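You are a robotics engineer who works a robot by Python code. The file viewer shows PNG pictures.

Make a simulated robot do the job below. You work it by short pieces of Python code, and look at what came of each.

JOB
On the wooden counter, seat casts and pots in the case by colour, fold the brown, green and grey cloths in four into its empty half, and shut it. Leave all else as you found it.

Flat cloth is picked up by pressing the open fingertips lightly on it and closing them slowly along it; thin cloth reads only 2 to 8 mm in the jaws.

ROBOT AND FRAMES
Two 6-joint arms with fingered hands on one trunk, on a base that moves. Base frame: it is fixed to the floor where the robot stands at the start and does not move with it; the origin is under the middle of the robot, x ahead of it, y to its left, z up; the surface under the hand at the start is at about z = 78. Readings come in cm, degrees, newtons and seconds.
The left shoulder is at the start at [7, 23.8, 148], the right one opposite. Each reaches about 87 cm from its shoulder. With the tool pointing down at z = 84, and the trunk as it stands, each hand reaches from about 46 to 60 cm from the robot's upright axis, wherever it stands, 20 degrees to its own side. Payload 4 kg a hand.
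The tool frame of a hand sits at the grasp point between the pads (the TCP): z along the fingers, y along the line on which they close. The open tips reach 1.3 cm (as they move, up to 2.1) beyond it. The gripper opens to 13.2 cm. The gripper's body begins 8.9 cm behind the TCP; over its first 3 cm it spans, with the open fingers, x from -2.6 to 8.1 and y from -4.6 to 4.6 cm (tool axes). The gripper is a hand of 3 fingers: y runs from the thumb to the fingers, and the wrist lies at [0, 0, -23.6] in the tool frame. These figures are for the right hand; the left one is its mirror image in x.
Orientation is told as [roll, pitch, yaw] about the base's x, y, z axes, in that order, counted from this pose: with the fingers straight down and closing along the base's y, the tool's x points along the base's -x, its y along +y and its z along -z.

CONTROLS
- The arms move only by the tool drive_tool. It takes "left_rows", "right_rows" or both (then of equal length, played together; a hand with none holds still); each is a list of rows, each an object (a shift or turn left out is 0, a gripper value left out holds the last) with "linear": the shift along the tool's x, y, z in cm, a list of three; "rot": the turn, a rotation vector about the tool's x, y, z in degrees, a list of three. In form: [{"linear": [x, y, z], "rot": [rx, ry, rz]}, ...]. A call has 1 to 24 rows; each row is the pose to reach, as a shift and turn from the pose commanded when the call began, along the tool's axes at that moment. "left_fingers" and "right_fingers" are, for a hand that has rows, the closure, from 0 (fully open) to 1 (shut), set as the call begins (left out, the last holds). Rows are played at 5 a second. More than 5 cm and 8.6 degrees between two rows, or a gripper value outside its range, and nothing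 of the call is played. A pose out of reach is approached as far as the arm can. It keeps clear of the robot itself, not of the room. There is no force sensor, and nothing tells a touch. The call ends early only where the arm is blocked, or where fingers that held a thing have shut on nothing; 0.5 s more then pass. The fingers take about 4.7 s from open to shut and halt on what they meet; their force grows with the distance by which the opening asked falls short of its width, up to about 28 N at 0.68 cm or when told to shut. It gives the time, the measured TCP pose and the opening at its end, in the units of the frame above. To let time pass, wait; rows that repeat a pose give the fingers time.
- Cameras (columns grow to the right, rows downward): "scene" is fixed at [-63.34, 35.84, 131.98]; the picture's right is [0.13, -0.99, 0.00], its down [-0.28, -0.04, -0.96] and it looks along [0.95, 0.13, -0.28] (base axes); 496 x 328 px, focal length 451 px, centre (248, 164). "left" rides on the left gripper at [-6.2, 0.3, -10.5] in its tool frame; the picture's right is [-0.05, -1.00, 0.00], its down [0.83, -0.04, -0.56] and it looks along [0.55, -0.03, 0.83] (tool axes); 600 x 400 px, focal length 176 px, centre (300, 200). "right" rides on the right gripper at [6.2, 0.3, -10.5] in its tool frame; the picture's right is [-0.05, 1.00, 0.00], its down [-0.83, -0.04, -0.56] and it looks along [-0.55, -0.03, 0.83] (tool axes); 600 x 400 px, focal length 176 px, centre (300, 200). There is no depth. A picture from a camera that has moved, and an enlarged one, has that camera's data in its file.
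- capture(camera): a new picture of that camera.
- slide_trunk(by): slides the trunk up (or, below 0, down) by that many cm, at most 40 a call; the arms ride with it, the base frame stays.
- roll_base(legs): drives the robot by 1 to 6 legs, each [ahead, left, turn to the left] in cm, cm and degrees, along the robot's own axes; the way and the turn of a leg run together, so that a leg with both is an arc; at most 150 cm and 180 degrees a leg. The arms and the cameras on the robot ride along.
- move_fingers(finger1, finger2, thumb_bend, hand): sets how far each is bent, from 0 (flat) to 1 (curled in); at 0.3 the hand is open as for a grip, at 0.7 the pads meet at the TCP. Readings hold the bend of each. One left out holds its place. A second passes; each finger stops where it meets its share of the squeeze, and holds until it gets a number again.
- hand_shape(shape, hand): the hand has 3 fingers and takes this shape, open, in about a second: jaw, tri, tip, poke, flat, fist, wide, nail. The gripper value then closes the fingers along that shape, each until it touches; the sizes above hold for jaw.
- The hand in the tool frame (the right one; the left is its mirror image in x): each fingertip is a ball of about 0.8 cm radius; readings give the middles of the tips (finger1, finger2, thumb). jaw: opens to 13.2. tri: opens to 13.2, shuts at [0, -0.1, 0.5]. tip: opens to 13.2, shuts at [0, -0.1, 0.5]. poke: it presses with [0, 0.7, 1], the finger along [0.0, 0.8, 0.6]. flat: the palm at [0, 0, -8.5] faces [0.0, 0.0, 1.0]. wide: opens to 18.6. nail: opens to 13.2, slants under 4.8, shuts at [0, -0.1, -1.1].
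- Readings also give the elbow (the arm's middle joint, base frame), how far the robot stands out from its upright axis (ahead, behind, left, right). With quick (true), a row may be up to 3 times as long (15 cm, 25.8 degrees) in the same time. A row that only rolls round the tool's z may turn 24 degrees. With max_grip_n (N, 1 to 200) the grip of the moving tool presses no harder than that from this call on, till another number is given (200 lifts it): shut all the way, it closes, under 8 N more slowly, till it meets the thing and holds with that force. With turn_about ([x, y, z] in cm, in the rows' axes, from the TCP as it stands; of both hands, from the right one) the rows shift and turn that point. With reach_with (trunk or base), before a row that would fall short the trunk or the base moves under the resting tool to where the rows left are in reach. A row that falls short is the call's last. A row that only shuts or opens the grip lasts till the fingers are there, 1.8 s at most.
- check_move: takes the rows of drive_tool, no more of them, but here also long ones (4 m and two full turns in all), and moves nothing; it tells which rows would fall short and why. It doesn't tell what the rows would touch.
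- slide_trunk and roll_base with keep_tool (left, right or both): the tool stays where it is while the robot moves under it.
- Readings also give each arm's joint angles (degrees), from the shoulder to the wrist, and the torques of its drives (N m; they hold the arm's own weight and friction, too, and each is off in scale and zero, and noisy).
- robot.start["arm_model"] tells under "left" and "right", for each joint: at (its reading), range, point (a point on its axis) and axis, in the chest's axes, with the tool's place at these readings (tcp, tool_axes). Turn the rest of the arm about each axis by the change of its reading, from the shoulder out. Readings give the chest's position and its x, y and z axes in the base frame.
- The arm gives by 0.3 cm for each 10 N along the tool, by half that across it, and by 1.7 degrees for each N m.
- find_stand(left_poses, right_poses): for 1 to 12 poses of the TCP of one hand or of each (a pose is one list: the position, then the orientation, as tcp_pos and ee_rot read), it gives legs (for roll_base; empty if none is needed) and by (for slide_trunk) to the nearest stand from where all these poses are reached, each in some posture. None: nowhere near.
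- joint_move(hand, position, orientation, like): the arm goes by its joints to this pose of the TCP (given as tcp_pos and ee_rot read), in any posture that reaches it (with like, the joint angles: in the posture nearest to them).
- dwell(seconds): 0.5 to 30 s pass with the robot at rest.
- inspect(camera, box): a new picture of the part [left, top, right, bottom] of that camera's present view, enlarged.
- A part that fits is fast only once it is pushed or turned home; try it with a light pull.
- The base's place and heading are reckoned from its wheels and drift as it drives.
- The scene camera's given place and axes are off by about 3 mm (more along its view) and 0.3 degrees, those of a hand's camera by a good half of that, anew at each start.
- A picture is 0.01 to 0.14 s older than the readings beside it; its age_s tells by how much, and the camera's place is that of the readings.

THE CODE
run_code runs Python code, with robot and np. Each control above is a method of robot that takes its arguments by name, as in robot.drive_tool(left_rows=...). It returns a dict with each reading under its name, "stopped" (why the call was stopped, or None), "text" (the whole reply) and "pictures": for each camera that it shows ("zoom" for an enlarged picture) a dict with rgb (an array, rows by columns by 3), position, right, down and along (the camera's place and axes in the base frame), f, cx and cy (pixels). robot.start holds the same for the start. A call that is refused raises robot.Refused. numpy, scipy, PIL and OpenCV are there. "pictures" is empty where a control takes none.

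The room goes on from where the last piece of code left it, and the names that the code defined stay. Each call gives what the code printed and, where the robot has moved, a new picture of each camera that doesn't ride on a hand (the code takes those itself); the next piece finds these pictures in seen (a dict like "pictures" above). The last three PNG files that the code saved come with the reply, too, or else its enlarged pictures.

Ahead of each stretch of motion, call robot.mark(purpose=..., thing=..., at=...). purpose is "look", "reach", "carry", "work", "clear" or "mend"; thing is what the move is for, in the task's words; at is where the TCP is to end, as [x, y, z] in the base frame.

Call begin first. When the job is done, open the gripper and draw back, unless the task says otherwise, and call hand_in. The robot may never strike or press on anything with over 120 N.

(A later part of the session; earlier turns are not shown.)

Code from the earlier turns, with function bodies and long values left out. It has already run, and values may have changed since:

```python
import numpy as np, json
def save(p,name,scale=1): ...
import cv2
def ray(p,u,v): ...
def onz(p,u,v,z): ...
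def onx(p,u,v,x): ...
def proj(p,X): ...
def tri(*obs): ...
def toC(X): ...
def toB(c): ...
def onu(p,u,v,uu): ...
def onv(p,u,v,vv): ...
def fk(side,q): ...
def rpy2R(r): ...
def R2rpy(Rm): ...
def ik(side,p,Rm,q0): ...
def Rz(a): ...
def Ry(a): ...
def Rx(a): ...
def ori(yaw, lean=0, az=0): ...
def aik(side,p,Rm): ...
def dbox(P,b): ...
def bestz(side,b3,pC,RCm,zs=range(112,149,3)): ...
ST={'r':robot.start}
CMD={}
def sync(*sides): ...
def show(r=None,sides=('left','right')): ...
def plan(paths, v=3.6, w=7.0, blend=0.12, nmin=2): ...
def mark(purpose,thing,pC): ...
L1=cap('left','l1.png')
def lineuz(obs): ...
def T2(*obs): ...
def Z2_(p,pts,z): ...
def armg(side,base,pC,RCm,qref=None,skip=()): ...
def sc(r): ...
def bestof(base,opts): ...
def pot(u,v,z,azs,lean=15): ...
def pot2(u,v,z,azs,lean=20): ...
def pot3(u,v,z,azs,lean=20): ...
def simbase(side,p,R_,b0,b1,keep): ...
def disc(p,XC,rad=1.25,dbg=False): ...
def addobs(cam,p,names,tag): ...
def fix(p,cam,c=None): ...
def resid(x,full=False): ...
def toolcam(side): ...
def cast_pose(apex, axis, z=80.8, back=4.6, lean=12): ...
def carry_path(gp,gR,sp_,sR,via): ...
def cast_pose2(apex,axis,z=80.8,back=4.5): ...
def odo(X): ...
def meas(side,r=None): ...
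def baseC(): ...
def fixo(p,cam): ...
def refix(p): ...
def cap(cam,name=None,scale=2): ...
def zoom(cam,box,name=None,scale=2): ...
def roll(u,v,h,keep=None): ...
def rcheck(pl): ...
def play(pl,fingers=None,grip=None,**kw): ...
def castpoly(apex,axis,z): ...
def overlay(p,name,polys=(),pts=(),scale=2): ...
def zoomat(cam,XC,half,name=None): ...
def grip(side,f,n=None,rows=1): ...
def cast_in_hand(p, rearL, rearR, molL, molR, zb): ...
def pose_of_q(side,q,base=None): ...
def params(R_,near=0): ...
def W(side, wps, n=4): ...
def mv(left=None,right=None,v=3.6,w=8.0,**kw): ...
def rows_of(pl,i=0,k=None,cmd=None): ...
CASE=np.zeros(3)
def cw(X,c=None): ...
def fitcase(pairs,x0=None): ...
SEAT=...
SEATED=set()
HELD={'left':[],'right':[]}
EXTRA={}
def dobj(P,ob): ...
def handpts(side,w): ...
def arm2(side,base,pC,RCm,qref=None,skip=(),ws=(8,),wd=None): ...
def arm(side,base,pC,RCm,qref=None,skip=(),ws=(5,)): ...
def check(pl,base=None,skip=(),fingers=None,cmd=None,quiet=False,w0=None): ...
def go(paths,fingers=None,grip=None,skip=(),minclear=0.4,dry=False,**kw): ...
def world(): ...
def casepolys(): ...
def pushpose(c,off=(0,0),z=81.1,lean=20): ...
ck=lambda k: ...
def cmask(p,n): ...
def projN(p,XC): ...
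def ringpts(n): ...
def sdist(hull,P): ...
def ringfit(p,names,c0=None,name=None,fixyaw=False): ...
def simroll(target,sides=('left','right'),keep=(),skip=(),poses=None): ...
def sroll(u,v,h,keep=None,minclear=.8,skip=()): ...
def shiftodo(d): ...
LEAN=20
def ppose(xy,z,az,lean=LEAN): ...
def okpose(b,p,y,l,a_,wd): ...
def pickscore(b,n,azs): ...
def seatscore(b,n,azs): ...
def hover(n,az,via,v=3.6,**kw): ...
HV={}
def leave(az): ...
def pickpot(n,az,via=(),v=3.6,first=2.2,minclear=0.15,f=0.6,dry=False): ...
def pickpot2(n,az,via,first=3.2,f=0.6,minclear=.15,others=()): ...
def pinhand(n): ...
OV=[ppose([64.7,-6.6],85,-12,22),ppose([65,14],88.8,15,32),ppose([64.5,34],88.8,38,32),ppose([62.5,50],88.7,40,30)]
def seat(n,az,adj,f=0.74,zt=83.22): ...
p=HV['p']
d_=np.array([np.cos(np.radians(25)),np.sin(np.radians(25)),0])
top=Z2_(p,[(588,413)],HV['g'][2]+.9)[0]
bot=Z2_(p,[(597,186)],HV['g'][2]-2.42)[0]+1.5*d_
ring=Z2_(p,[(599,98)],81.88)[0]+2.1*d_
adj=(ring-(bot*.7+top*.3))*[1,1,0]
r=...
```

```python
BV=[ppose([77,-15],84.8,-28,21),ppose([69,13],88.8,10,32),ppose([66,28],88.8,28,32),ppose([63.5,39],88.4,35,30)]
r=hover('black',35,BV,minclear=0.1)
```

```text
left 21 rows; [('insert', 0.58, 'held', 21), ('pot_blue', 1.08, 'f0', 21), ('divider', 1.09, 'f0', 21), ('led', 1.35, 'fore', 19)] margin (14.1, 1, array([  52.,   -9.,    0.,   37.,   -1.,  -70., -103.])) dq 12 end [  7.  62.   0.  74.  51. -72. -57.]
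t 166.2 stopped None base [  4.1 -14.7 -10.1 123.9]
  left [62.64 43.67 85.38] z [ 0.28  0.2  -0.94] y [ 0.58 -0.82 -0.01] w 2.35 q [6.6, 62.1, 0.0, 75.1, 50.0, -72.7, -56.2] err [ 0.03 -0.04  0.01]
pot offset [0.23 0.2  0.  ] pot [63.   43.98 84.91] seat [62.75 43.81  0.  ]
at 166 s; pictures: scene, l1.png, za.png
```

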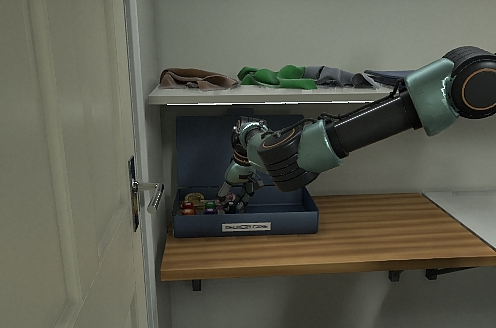

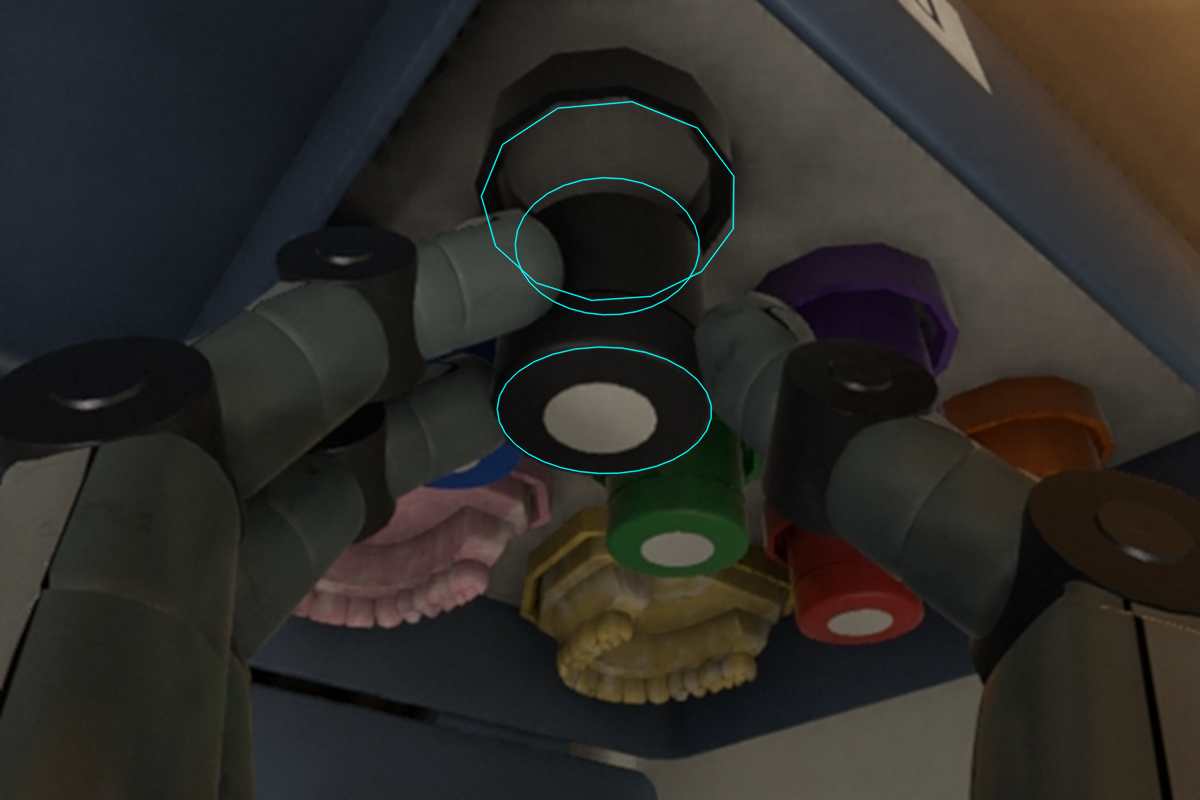

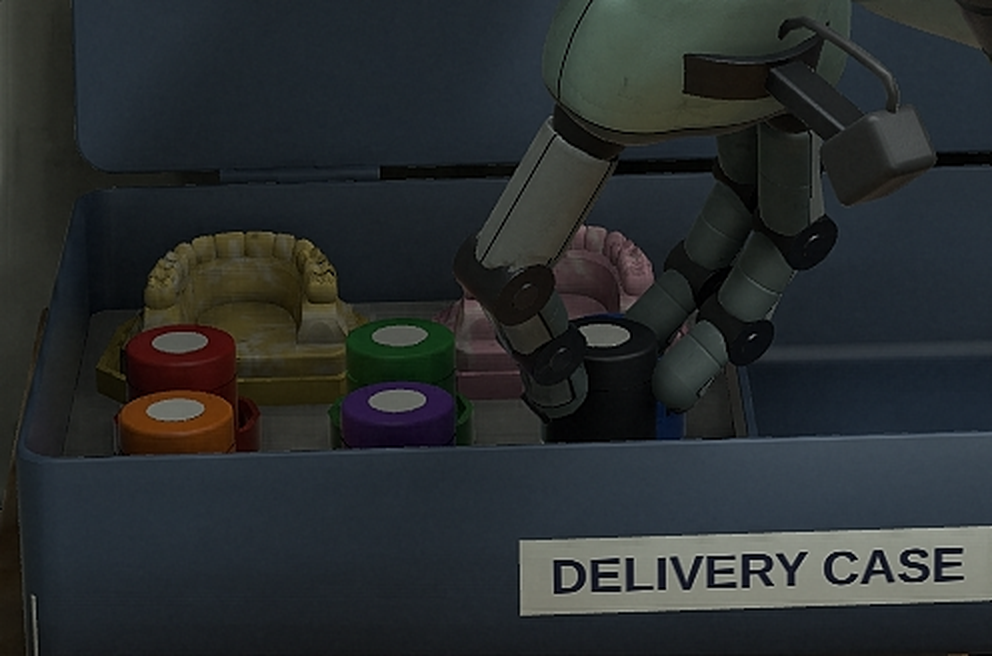

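```python
p=HV['p'];d_=np.array([np.cos(np.radians(35)),np.sin(np.radians(35)),0])
top=Z2_(p,[(600,417)],HV['g'][2]+.9)[0];bot=Z2_(p,[(606,193)],HV['g'][2]-2.42)[0]+1.5*d_;ring=Z2_(p,[(603,97)],81.88)[0]+2.03*d_
adj=(ring-(bot*.7+top*.3))*[1,1,0];print(top,bot,ring,adj)
c=CMD['left'][0]+adj;dz=HV['g'][2]-83.25;HELD['left']=[]
r=mv([(c-[0,0,.4],-145,LEAN,35),(c-[0,0,dz],-145,LEAN,35)],v=0.8,blend=.1,minclear=-.25)
if r:
    mark('clear','black pot',c+[0,0,3]);print(r['left_bend'],r['left_fingertips'])
    ST['r']=robot.move_fingers(hand='left',thumb_bend=r['left_bend'][2]-0.07);print(ST['r']['left_bend'],ST['r']['left_fingertips']);SEATED.add('black')
    save(pinhand('black')[0],'l1.png',2)
```

```text
[63.05 43.95 85.81] [63.29 44.09 82.49] [62.78 43.59 81.88] [-0.44 -0.46 -0.  ]
left 4 rows; [('divider', -0.17, 'f0', 4), ('insert', 0.13, 'f0', 4), ('cfront', 0.79, 'th1', 4), ('pot_blue', 1.17, 'f0', 1)] margin (42.7, 1, array([  7.,  62.,   0.,  74.,  50., -72., -57.])) dq 2 end [  6.  61.   0.  74.  49. -71. -57.]
t 167.4 stopped None base [  4.1 -14.7 -10.  123.9]
  left [62.17 43.2  83.79] z [ 0.28  0.2  -0.94] y [ 0.58 -0.82 -0.01] w 2.3 q [5.0, 61.0, 0.0, 75.4, 49.1, -71.2, -55.4] err [ 0.01 -0.06  0.08]
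[0.66, 0.62, 0.63] [[-1.17, 1.44, 0.43], [1.25, 2.17, 0.51], [-0.05, -1.94, 0.41]]
[0.66, 0.62, 0.56] [[-1.17, 1.44, 0.43], [1.25, 2.17, 0.51], [0.02, -3.13, 0.39]]
at 169 s; pictures: scene, l1.png
```

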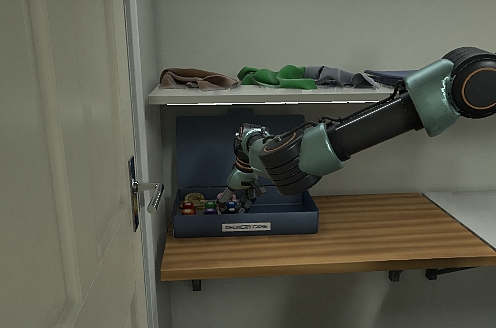

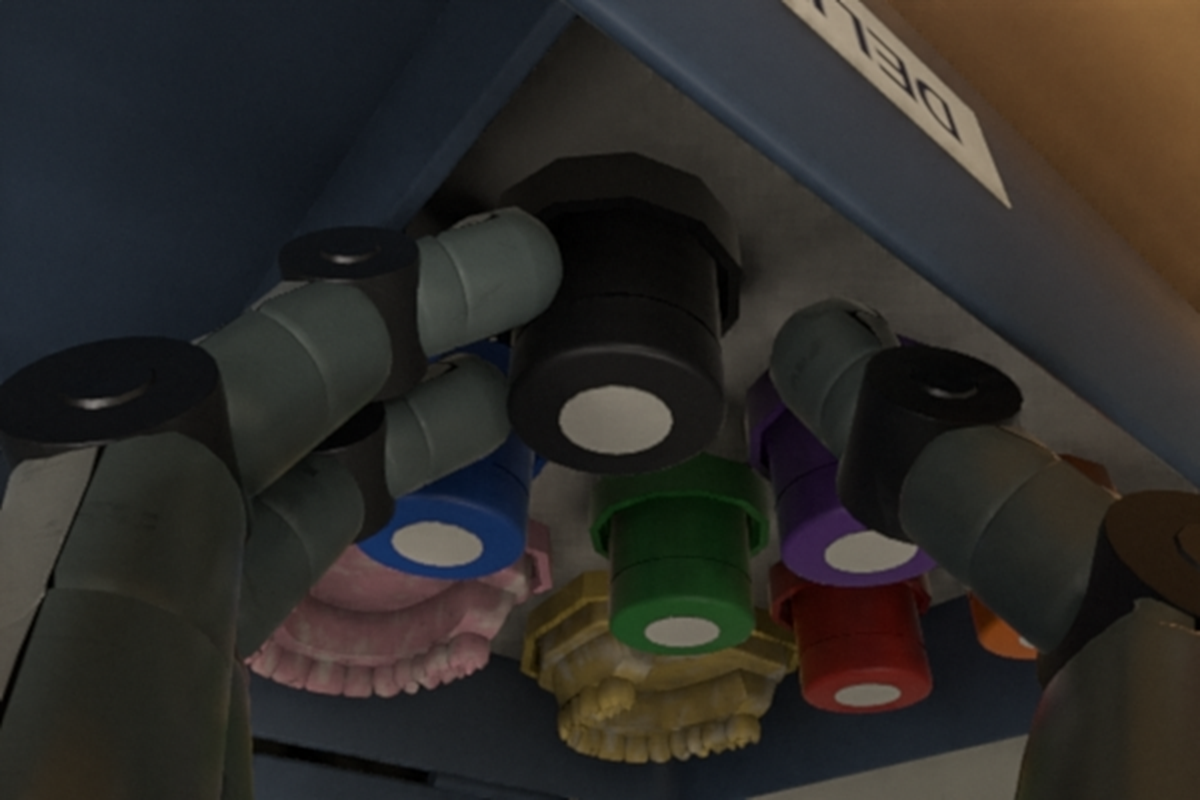

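```python
c=CMD['left'][0];sh=0.25*np.array([np.cos(np.radians(-55)),np.sin(np.radians(-55)),0])
r=mv([(c+sh*.6+[0,0,.8],-145,LEAN,35),(c+sh+[0,0,3.3],-145,LEAN,35),([58,40,89.5],-110,28,25)],v=[1.2,2.4,3.4],skip=('pot_black',('divider','f0')),minclear=.1)
if r:
    La=cap('left','l1.png');Sa=zoom('scene',[170,175,270,230],'za.png')
    for n in SEAT:
        X=cw([*SEAT[n],84.2]);d1=disc(La,X,.8);d2=disc(Sa,X,.7)
        if d1 and d2: Y,e=tri((La,*d1[0]),(Sa,*d2[0]));print(n,toC(Y),e,toC(Y)-X)
```

```text
left row 5 unreachable [60.06 41.46 88.31]
left row 6 unreachable [59.64 41.16 88.55]
left row 6 unreachable [59.22 40.86 88.8 ]
left row 7 unreachable [58.8  40.57 89.04]
left row 7 unreachable [58.39 40.28 89.27]
left row 8 unreachable [58.19 40.14 89.39]
left row 8 unreachable [58.  40.  89.5]
left 8 rows; [('led', 0.09, 'fore', 5), ('shelf', 0.36, 'fore', 5), ('insert', 0.49, 'f0', 1), ('cfront', 0.83, 'th0', 1)] margin (42.2, 2, array([  5.,  64.,   0.,  77.,  52., -73., -55.])) dq 18 end [-17.  83.   0.  88.  67. -55. -24.]
NOT RUN: left hand would fall short: row 5, 6, 7, 8 (row 5: the arm can't take that pose from this posture; short by 0.5 cm and 3.0 degrees; the last pose is in reach with the trunk moved by 10.0 cm; with reach_with the robot looks for a place from which the rows are in reach)
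at 169 s; pictures: scene
```

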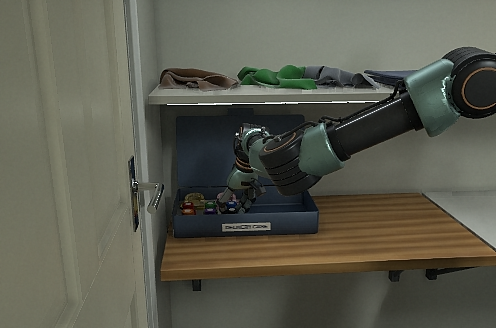

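```python
r=mv([(c+sh*.6+[0,0,.8],-145,LEAN,35),(c+sh+[0,0,3.3],-145,LEAN,35),([63,37,88.6],-115,26,40)],v=[1.2,2.4,3.4],skip=('pot_black',('divider','f0')),minclear=.1)
if r:
    La=cap('left','l1.png');Sa=zoom('scene',[170,175,270,230],'za.png')
    for n in SEAT:
        X=cw([*SEAT[n],84.2]);d1=disc(La,X,.8);d2=disc(Sa,X,.7)
        if d1 and d2: Y,e=tri((La,*d1[0]),(Sa,*d2[0]));print(n,toC(Y),e,toC(Y)-X)
```

```text
left 7 rows; [('insert', 0.49, 'f0', 1), ('cfront', 0.83, 'th0', 1), ('pot_blue', 1.27, 'f0', 1), ('led', 1.48, 'fore', 6)] margin (36.6, 7, array([  3.,  62.,   0.,  92.,  41., -78., -12.])) dq 12 end [  3.  62.   0.  92.  41. -78. -12.]
t 171.1 stopped None base [  4.1 -14.7 -10.  123.9]
  left [63.01 36.98 88.55] z [ 0.34  0.28 -0.9 ] y [ 0.87 -0.45  0.19] w 3.4 q [2.3, 62.3, 0.0, 93.3, 41.3, -78.0, -10.7] err [ 0.01 -0.02 -0.05]
red [68.02 56.37 84.05] [0.01, 0.01] [ 0.03  0.25 -0.15]
green [67.98 50.   84.01] [0.04, 0.04] [ 0.08  0.08 -0.19]
blue [67.83 43.87 83.98] [0.05, 0.05] [ 0.01  0.13 -0.22]
orange [62.84 56.28 84.06] [0.02, 0.02] [-0.08  0.09 -0.14]
purple [63.02 50.09 84.02] [0.03, 0.03] [ 0.18  0.09 -0.18]
black [63.13 44.01 83.91] [0.03, 0.03] [ 0.38  0.2  -0.29]
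at 171 s; pictures: scene, l1.png, za.png
```

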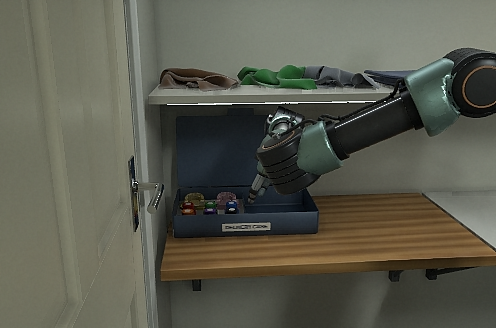

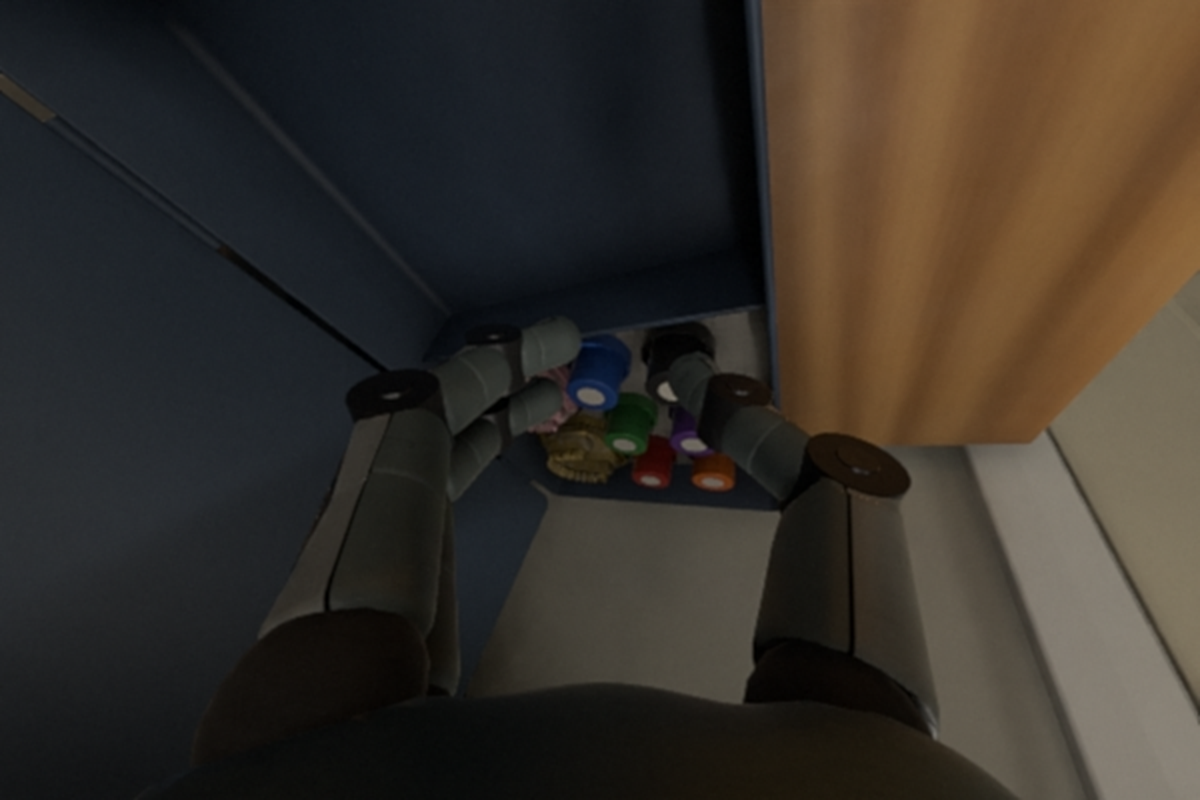

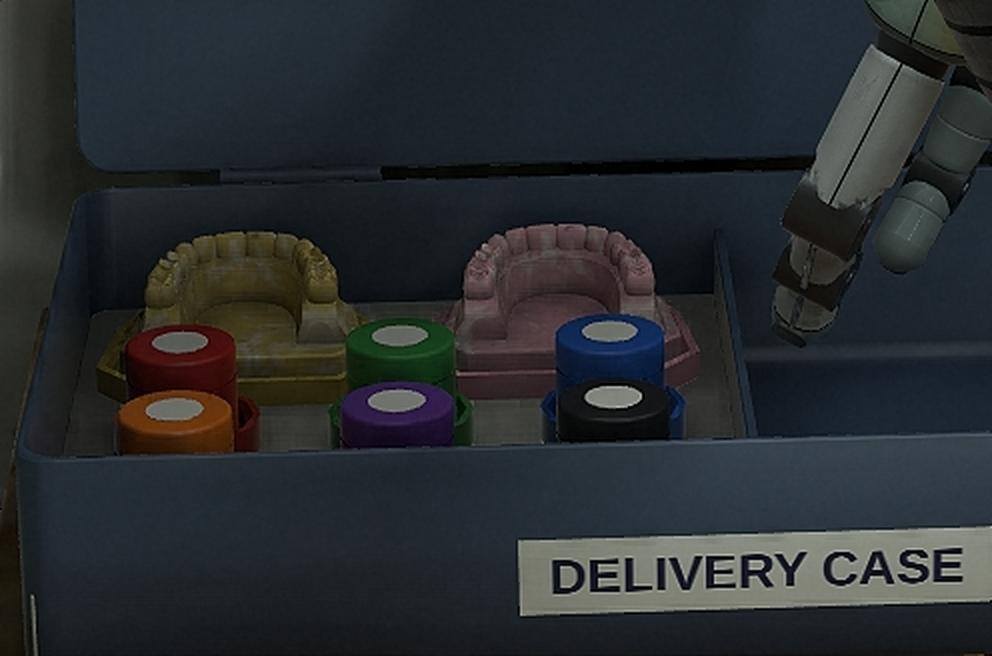

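```python
mark('reach','brown cloth',[56,45,124])
r=mv([([56,26,90],-70,30,25),([45,16,91],-15,32,0)],fingers={'left':0.4})
if r: r=sroll(2,-1,0)
if r:
    b=baseC();print(simroll((b[0],b[1],b[2],146),keep=('right',)))
```

```text
left row 5 unreachable [58.38 29.74 89.52]
left row 5 unreachable [57.82 28.85 89.64]
left row 6 unreachable [57.25 27.97 89.75]
left row 6 unreachable [56.69 27.08 89.86]
left row 7 unreachable [56.07 26.3  89.96]
left row 7 unreachable [55.45 25.51 90.05]
left row 8 unreachable [54.75 24.87 90.11]
left row 8 unreachable [54.05 24.23 90.18]
left row 9 unreachable [53.35 23.59 90.24]
left row 9 unreachable [52.65 22.95 90.3 ]
left row 10 unreachable [51.95 22.31 90.37]
left row 10 unreachable [51.24 21.68 90.43]
left row 11 unreachable [50.54 21.04 90.5 ]
left row 11 unreachable [49.84 20.4  90.56]
left row 12 unreachable [49.14 19.76 90.62]
left row 12 unreachable [48.44 19.13 90.69]
left row 13 unreachable [47.74 18.49 90.75]
left row 13 unreachable [47.03 17.85 90.82]
left row 14 unreachable [46.34 17.22 90.88]
left row 14 unreachable [45.65 16.59 90.94]
left row 15 unreachable [45.32 16.29 90.97]
left row 15 unreachable [45. 16. 91.]
left 15 rows; [('led', 0.72, 'wrist', 4), ('shelf', 1.03, 'fore', 4), ('cfront', 1.96, 'th0', 3)] margin (33.2, 4, array([-18.,  81.,   0., 111.,  48., -65.,  42.])) dq 18 end [-18.  81.   0. 111.  48. -65.  42.]
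NOT RUN: left hand would fall short: row 5, 6, 7, 8, 9, 10, 11, 12, 13, 14, 15 (row 5: the arm can't take that pose from this posture; short by 1.4 cm and 5.0 degrees; the last pose is in reach with the trunk moved by 10.0 cm; with reach_with the robot looks for a place from which the rows are in reach)
at 171 s; pictures: scene
```

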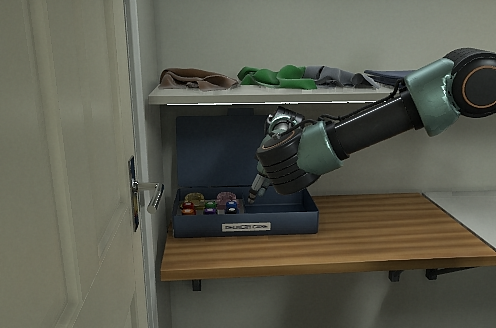

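```python
r=sroll(0,-1,0,keep='left')
if r: r=mv([([55,35,89.3],-70,26,25),([41,35,92],-10,28,10)],fingers={'left':0.4})
def strunk(z,keep=None,minclear=.8,skip=()):
    k=('left','right') if keep=='both' else (keep,);b=baseC()
    if simroll((b[0],b[1],b[2],z),keep=k,skip=skip)<minclear: print('NOT RUN');return None
    kw={'keep_tool':keep} if keep else {}
    r=robot.slide_trunk(by=round(float(z-b[3]),2),**kw);ST['r']=r;sync()
    if r['stopped']: print('STOPPED',r['text'])
    show();return None if r['stopped'] else r
if r: r=strunk(146,keep='right')
```

```text
base move left [('led', 1.48, 'fore', np.float64(0.0)), ('shelf', 1.54, 'wrist', np.float64(0.0)), ('cfront', 3.11, 'th0', np.float64(0.0))] margin 19.7 end [63.  37.  88.6]
base move right [('table', 10.58, 'f0', np.float64(0.0)), ('counter', 11.2, 'f0', np.float64(1.0)), ('shelf', 17.66, 'neck', np.float64(1.0))] margin 8.3 end [ 47.61 -31.17  91.14]
t 174.5 stopped None base [  0.2  -1.   -0.1 123.9]
  left [63.12 36.91 88.63] z [ 0.34  0.28 -0.9 ] y [ 0.87 -0.45  0.19] w 3.4 q [30.4, 11.8, 0.0, 86.3, -4.7, -95.6, -30.1] err [0. 0. 0.]
  right [ 47.69 -31.13  91.17] z [ 0.82 -0.   -0.58] y [0. 1. 0.] w 13.2 q [-22.7, 33.9, 0.0, 136.2, 8.2, -56.7, -61.2] err [0. 0. 0.]
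left row 15 unreachable [41.4  35.   91.92]
left row 15 unreachable [41. 35. 92.]
left 15 rows; [('led', 0.63, 'wrist', 5), ('shelf', 0.99, 'wrist', 5), ('cfront', 1.86, 'th0', 2), ('lwall', 2.73, 'elbow', 14)] margin (6.1, 14, array([-20.,  77.,   0., 138.,  42., -72., 128.])) dq 28 end [-20.  77.   0. 138.  42. -72. 128.]
NOT RUN: left hand would fall short: row 15 (row 15: the arm can't take that pose from this posture; short by 0.4 cm and 2.0 degrees; the last pose is in reach with the trunk moved by 5.0 cm; with reach_with the robot looks for a place from which the rows are in reach)
at 174 s; pictures: scene
```

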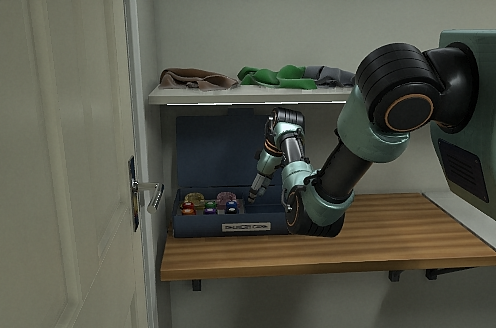

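```python
def strunk(z,keep=None,minclear=.8,skip=()):
    k=('left','right') if keep=='both' else (keep,);b=baseC()
    if simroll((b[0],b[1],b[2],z),keep=k,skip=skip)<minclear: print('NOT RUN');return None
    kw={'keep_tool':keep} if keep else {}
    r=robot.slide_trunk(by=round(float(z-b[3]),2),**kw);ST['r']=r;sync()
    if r['stopped']: print('STOPPED',r['text'])
    show();return None if r['stopped'] else r
r=mv([([54,33,88.8],-70,26,30),([41.5,28,91],-15,26,12)],fingers={'left':0.4})
if r: r=strunk(146,keep='right')
if r:
    EXTRA['cloths']=([53,-5,118],[85,62,123.5])
    r=mv([([42,31,127],-5,40,5),([54,38,137],0,42,5)])
    La=cap('left','l1.png');zoom('left',[100,0,400,200],'l2.png')
```

```text
left 14 rows; [('led', 0.99, 'wrist', 4), ('shelf', 1.38, 'wrist', 5), ('cfront', 1.75, 'th0', 2)] margin (3.7, 14, array([  -6.,   19.,    0.,  140.,   12., -108.,   88.])) dq 10 end [  -6.   19.    0.  140.   12. -108.   88.]
t 178.3 stopped None base [  0.1  -1.   -0.1 123.9]
  left [41.53 28.01 91.03] z [ 0.43  0.09 -0.9 ] y [0.21 0.96 0.2 ] w 7.78 q [-6.1, 19.4, 0.0, 140.7, 11.8, -108.0, 87.8] err [0.03 0.01 0.03]
base move left [('shelf', 3.85, 'cam', np.float64(0.58)), ('led', 4.55, 'cam', np.float64(0.58)), ('counter', 10.84, 'th0', np.float64(0.0))] margin 3.8 end [ 41.5   28.   113.06]
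base move right [('table', 10.61, 'f0', np.float64(0.0)), ('counter', 11.23, 'f0', np.float64(0.0)), ('bracket', 17.6, 'f1', np.float64(0.0))] margin 8.2 end [ 47.69 -31.13  91.17]
t 182.3 stopped None base [  0.2  -1.   -0.1 145.9]
  left [ 41.55  28.1  113.01] z [ 0.43  0.09 -0.9 ] y [0.21 0.96 0.2 ] w 7.78 q [-6.1, 19.7, 0.0, 140.7, 12.0, -107.9, 88.1] err [0. 0. 0.]
  right [ 47.76 -31.17  91.07] z [ 0.82 -0.   -0.58] y [0. 1. 0.] w 13.2 q [-20.9, 11.6, 0.0, 96.4, 8.1, -20.5, -86.3] err [0. 0. 0.]
left row 4 unreachable [ 41.9   30.28 123.54]
left row 4 unreachable [ 41.96  30.64 125.23]
left row 5 unreachable [ 42.57  31.16 126.6 ]
left row 5 unreachable [ 43.19  31.69 127.96]
left row 6 unreachable [ 44.4   32.4  128.98]
left row 6 unreachable [ 45.6  33.1 130. ]
left row 7 unreachable [ 46.82  33.81 131.02]
left row 7 unreachable [ 48.04  34.52 132.03]
left 10 rows; [('lwall', 2.38, 'elbow', 8)] margin (-5.1, 3, array([ -5.,  62.,   0., 149.,  41., -92., 130.])) dq 42 end [  33.   56.    0.  124.   53. -102.  116.]
NOT RUN: left hand would fall short: row 2, 3, 4, 5, 6, 7 (row 2: joint 3 at its end (1 is at the shoulder); short by 2.4 cm and 3.0 degrees; another posture of the arm reaches the last pose; with reach_with the robot looks for a place from which the rows are in reach)
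at 182 s; pictures: scene, l1.png, l2.png
```

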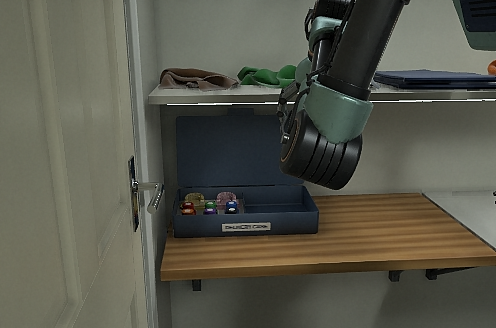

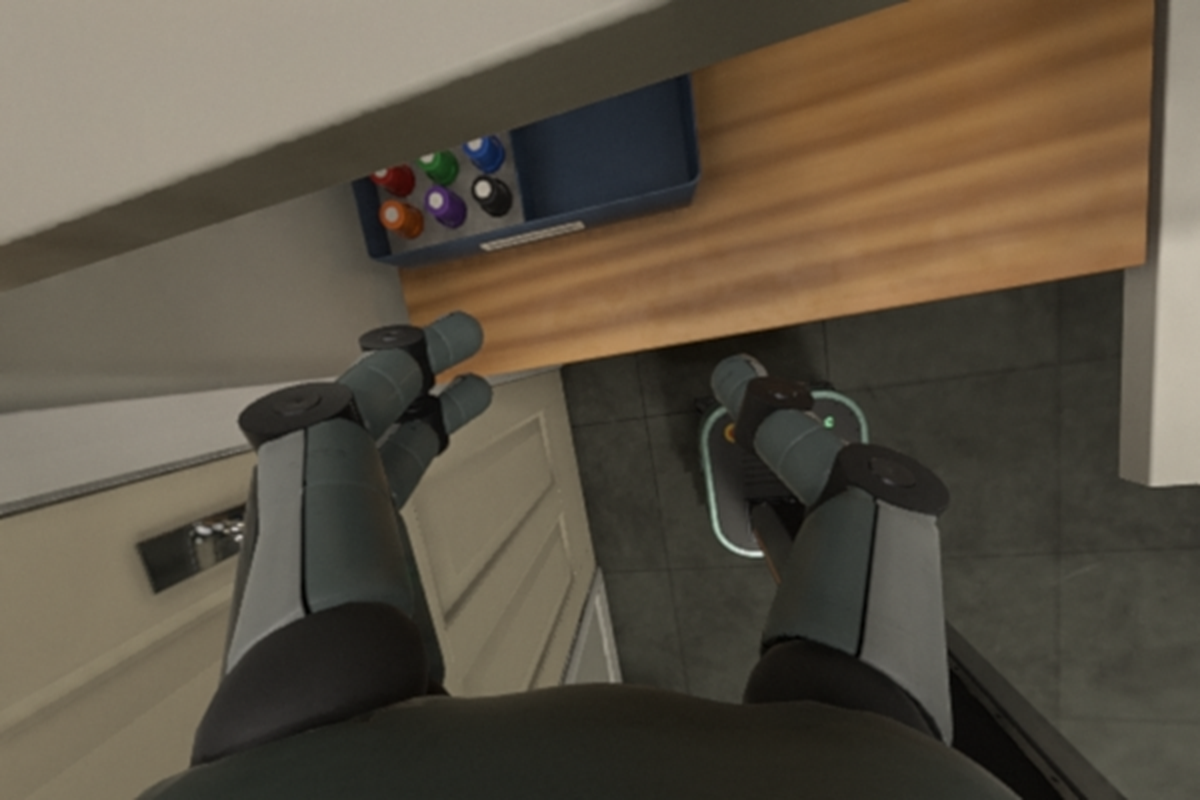

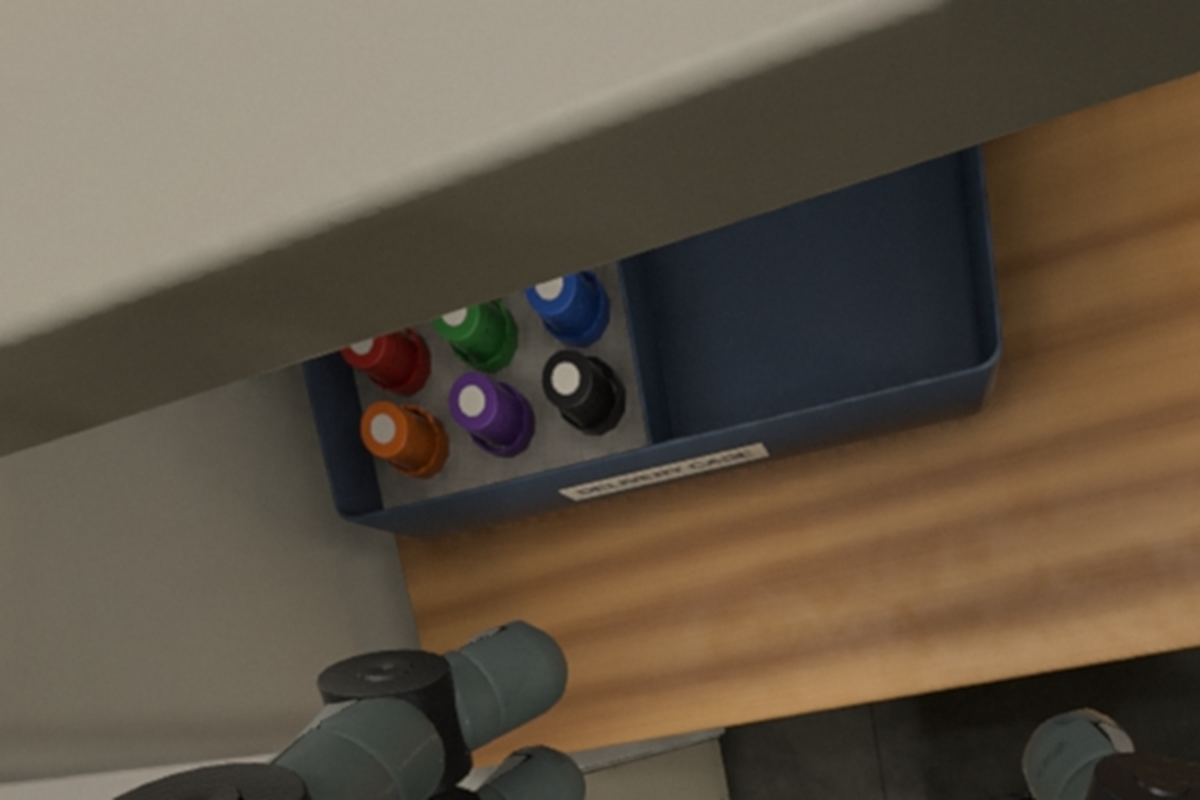

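```python
print('table top?',T2((La,1151,486),(L1,1152,690)) if False else '')
r=mv([([46,27.5,121],-10,31,8),([52,31,128],-3,40,10),([60,37,137],0,45,10)],v=[3,3.5,3.5])
if r: La=cap('left','l1.png');zoom('left',[100,0,400,200],'l2.png')
```

```text
table top? 
left 11 rows; [('shelf', 1.37, 'f0', 3), ('cloths', 2.07, 'th0', 6), ('led', 2.85, 'f0', 2)] margin (-2.0, 4, array([  12.,   21.,    0.,  139.,   17., -117.,   95.])) dq 6 end [  40.   33.    0.  115.   27. -109.   99.]
NOT RUN: left hand would fall short: row 4 (row 4: joint 5 at its end (1 is at the shoulder); short by 3.1 cm and 3.0 degrees; another posture of the arm reaches the last pose; with reach_with the robot looks for a place from which the rows are in reach)
at 182 s; pictures: scene
```

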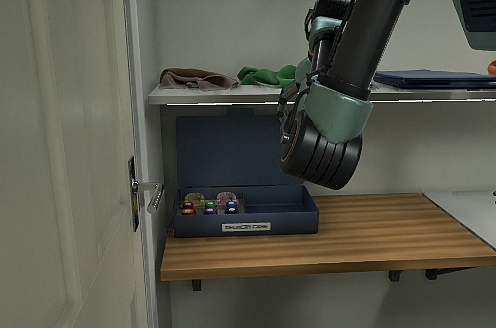

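```python
r=mv([([46.2,27.5,120.5],-10,34,8),([54,31,128],-3,47,10),([61,38,137],0,48,10)],v=[3,3.5,3.5])
if r: La=cap('left','l1.png');zoom('left',[100,0,400,200],'l2.png')
```

```text
left 12 rows; [('cloths', 0.85, 'th0', 6), ('shelf', 1.16, 'f0', 3), ('led', 2.7, 'f0', 2)] margin (3.0, 3, array([   2.,   20.,    0.,  141.,   14., -111.,   92.])) dq 6 end [  39.   35.    0.  115.   28. -103.   99.]
t 185.2 stopped None base [  0.2  -1.   -0.1 145.9]
  left [ 61.04  38.04 136.96] z [ 0.73  0.13 -0.67] y [-0.06  0.99  0.13] w 7.78 q [38.9, 35.1, 0.0, 115.1, 28.2, -104.0, 99.7] err [ 0.04  0.04 -0.04]
at 185 s; pictures: scene, l1.png, l2.png
```

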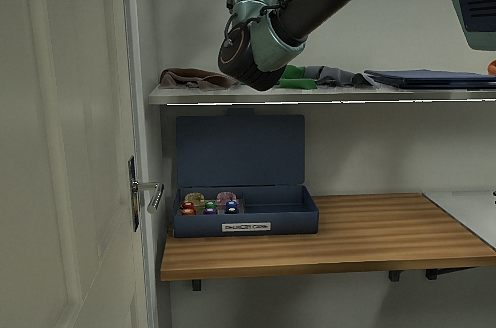

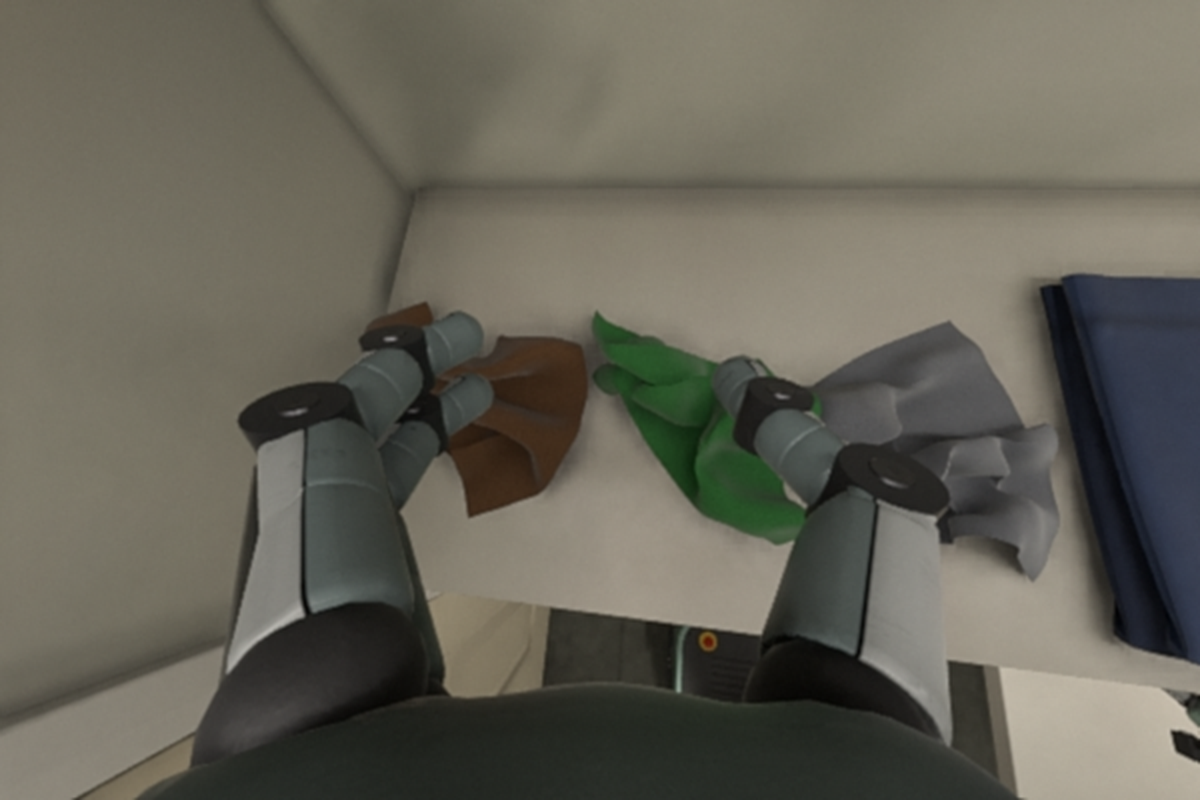

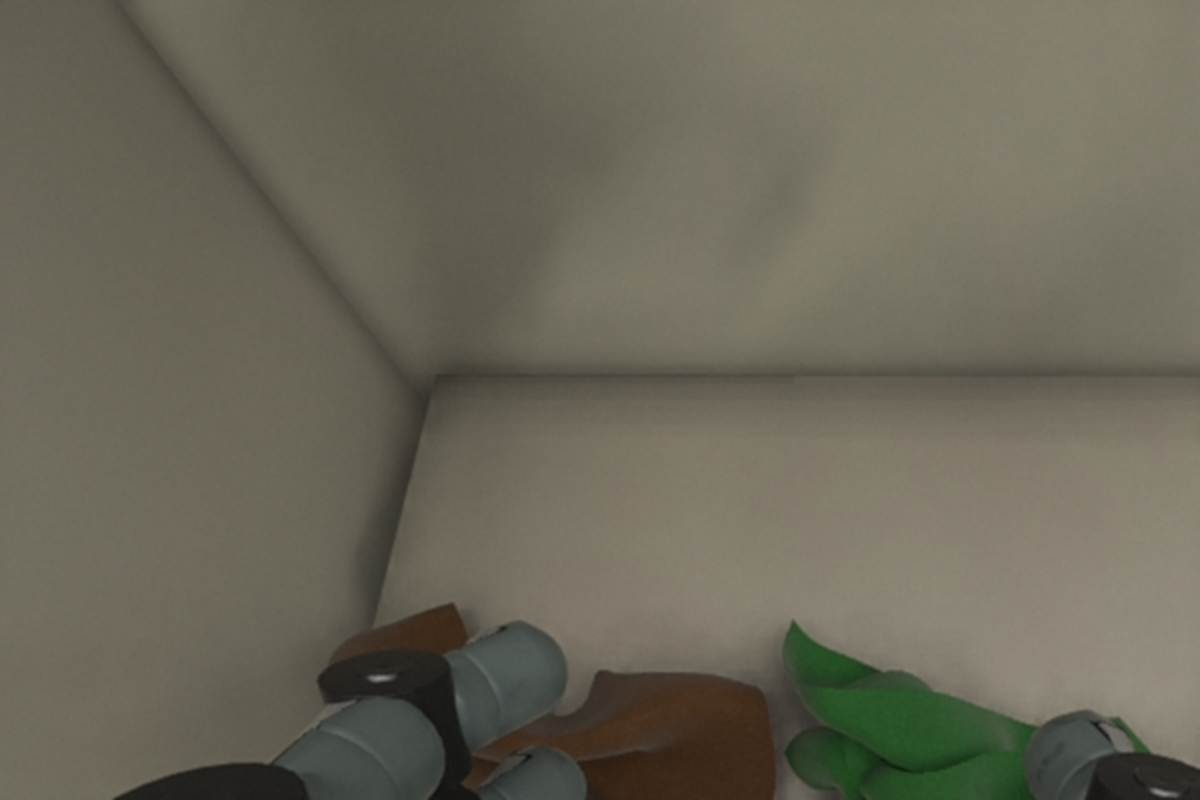

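```python
CA=La
CB=zoom('left',[170,140,350,270],'za.png');CG=zoom('left',[290,140,545,300],'zb.png');SB=zoom('scene',[150,55,246,105],'zc.png')
```

```text
at 185 s; pictures: za.png, zb.png, zc.png
```

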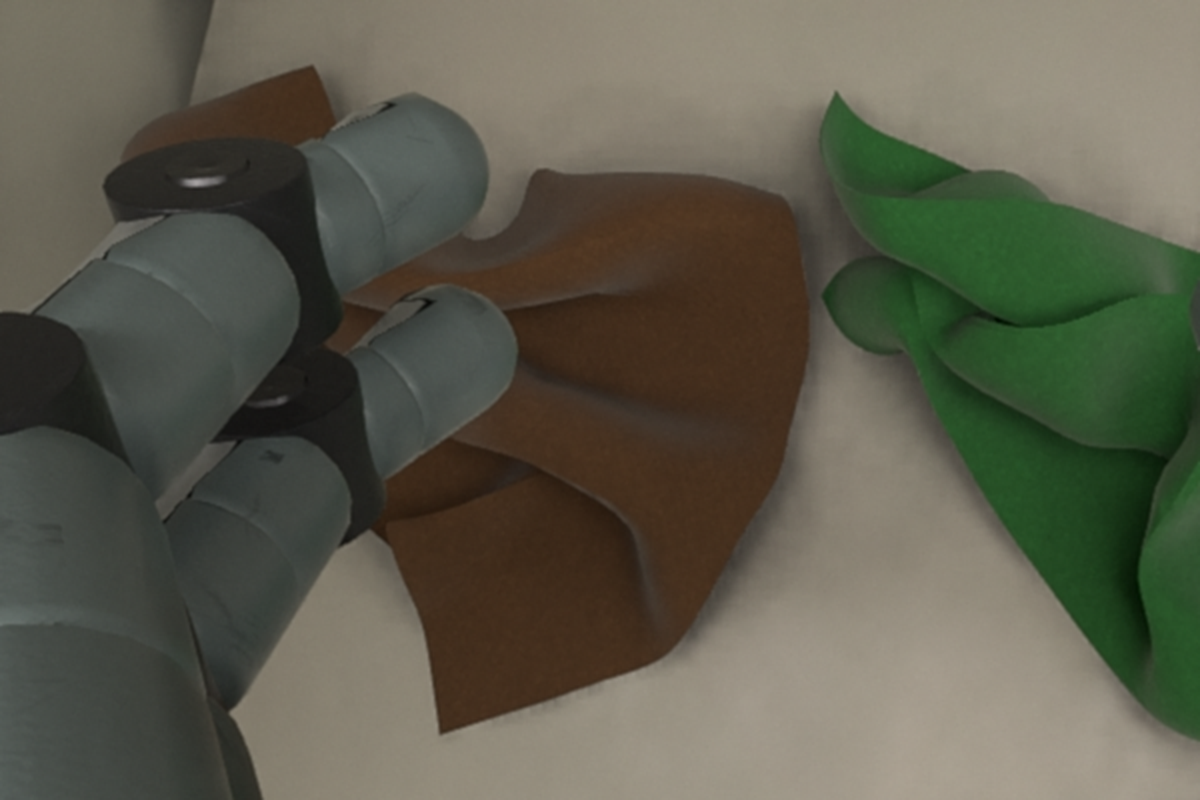

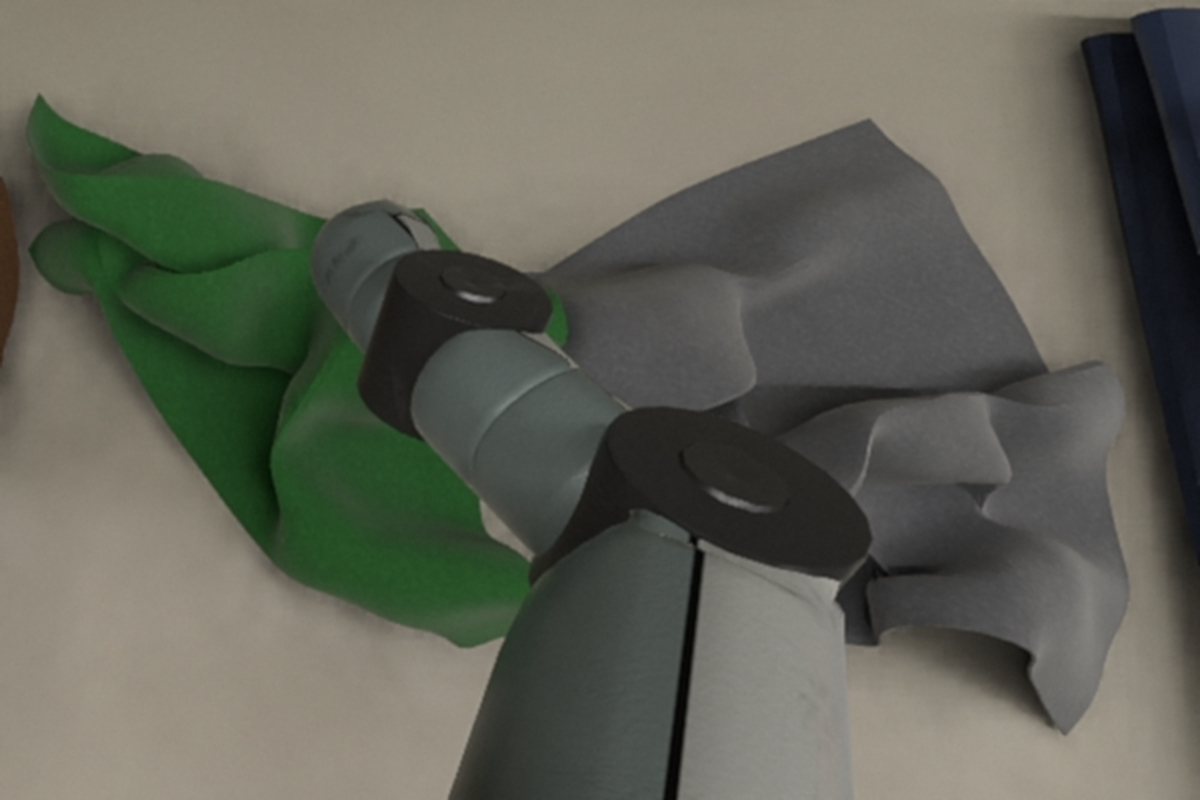

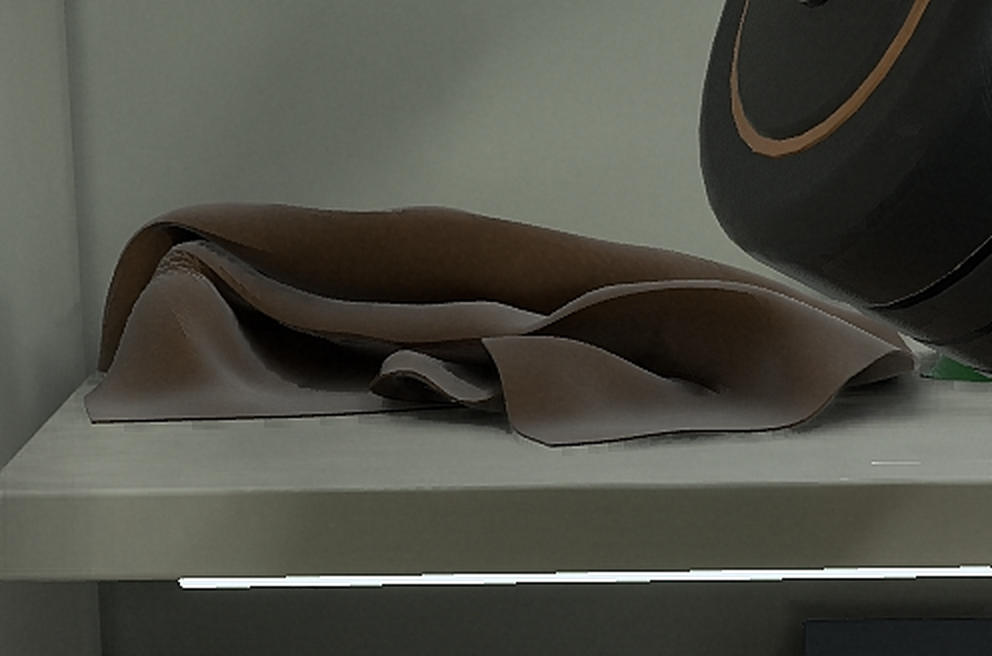

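```python
print('front corner',T2((CB,441,734),(SB,551,446)),'peak',T2((CB,388,523),(SB,484,339)),'edge',T2((CB,665,657),(SB,800,425)),'far',T2((CB,785,197),(SB,912,356)))
e=Z2_(CB,[(441,734),(665,657),(740,540),(785,455),(808,340),(797,215),(785,197),(680,176),(545,170),(315,65)],118.4);print(e,np.cumsum(np.linalg.norm(np.diff(e,axis=0),axis=1)))
print('left corner',toC(onz(SB,91/2,422/2,118.1)))
print('grey',Z2_(CG,[(870,120),(545,272),(940,180),(1047,372),(1065,735),(875,643)],118.3))
print('green',Z2_(CG,[(40,95),(28,250),(275,560),(465,647),(415,210)],118.6))
print('shelf edge',Z2_(CA,[(440,592),(740,632),(1000,667)],117.9))
```

```text
front corner (array([ 53.75,  50.66, 118.05]), [0.1, 0.1]) peak (array([ 59.22,  52.29, 119.93]), [0.08, 0.08]) edge (array([ 56.4 ,  44.75, 118.12]), [0.18, 0.18]) far (array([ 69.8 ,  42.05, 118.4 ]), [0.59, 0.59])
[[ 53.8   50.39 118.4 ]
 [ 56.4   44.5  118.4 ]
 [ 59.7   42.81 118.4 ]
 [ 62.16  41.81 118.4 ]
 [ 65.54  41.51 118.4 ]
 [ 69.35  42.23 118.4 ]
 [ 69.9   42.65 118.4 ]
 [ 70.39  45.93 118.4 ]
 [ 70.36  50.17 118.4 ]
 [ 73.56  58.39 118.4 ]] [ 6.44 10.15 12.81 16.21 20.08 20.77 24.08 28.33 37.15]
left corner [ 59.34  61.78 118.1 ]
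grey [[ 73.82  11.2  118.3 ]
 [ 67.31  22.6  118.3 ]
 [ 71.61   9.23 118.3 ]
 [ 64.93   6.97 118.3 ]
 [ 53.73   8.33 118.3 ]
 [ 55.81  13.29 118.3 ]]
green [[ 73.24  41.38 118.6 ]
 [ 66.82  41.22 118.6 ]
 [ 56.5   31.8  118.6 ]
 [ 54.4   25.73 118.6 ]
 [ 69.28  27.16 118.6 ]]
shelf edge [[ 47.88  51.94 117.9 ]
 [ 47.94  28.29 117.9 ]
 [ 47.96  10.92 117.9 ]]
at 185 s; pictures: none, as the robot has not moved
```

```python
mark('reach','brown cloth',[55.5,50,119.3])
ST['r']=robot.hand_shape(shape='tip',hand='left');print(ST['r']['text'])
La=cap('left','l1.png')
```

```text
clock: 186.1
left_tcp_pos: [51.09, 50.44, 136.92]
left_ee_rot: [10.7, -46.8, 7.9]
left_gripper_width: 13.05
left_shape: tip
left_bend: [0.31, 0.31, 0.31]
left_fingertips: [[-1.26, 7.27, 0.5], [1.24, 7.24, 0.49], [0.09, -7.4, 0.56]]
left_joint angles: [38.9, 35.1, 0.0, 115.2, 28.1, -103.9, 99.7]
left_joint torques: [11.3, 5.12, -0.03, 3.7, -0.11, 0.65, -0.11]
left_elbow: [16.1, 45.9, 127.4]
right_tcp_pos: [52.96, -20.0, 91.11]
right_ee_rot: [0.1, -54.8, 12.2]
right_gripper_width: 13.2
right_shape: jaw
right_bend: [0.3, 0.3, 0.3]
right_fingertips: [[1.21, 7.41, 0.47], [-1.23, 7.37, 0.51], [-0.02, -7.45, 0.38]]
right_joint angles: [-21.1, 11.6, 0.0, 96.6, 8.0, -20.5, -86.1]
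right_joint torques: [2.97, 3.45, -0.46, 3.49, -0.1, 0.8, -0.1]
right_elbow: [4.8, -30.7, 115.6]
trunk travel left (down, up): [-90.6, 3.4]
robot x, y, heading: [0.0, -0.49, 12.7]
stands out: [63.0, 27.0, 50.0, 39.0]
chest position: [0.1, -0.72, 145.92]
chest axes: [[0.977, 0.2133, -0.0018], [-0.2133, 0.977, -0.0004], [0.0016, 0.0008, 1.0]]
at 186 s; pictures: scene, l1.png
```

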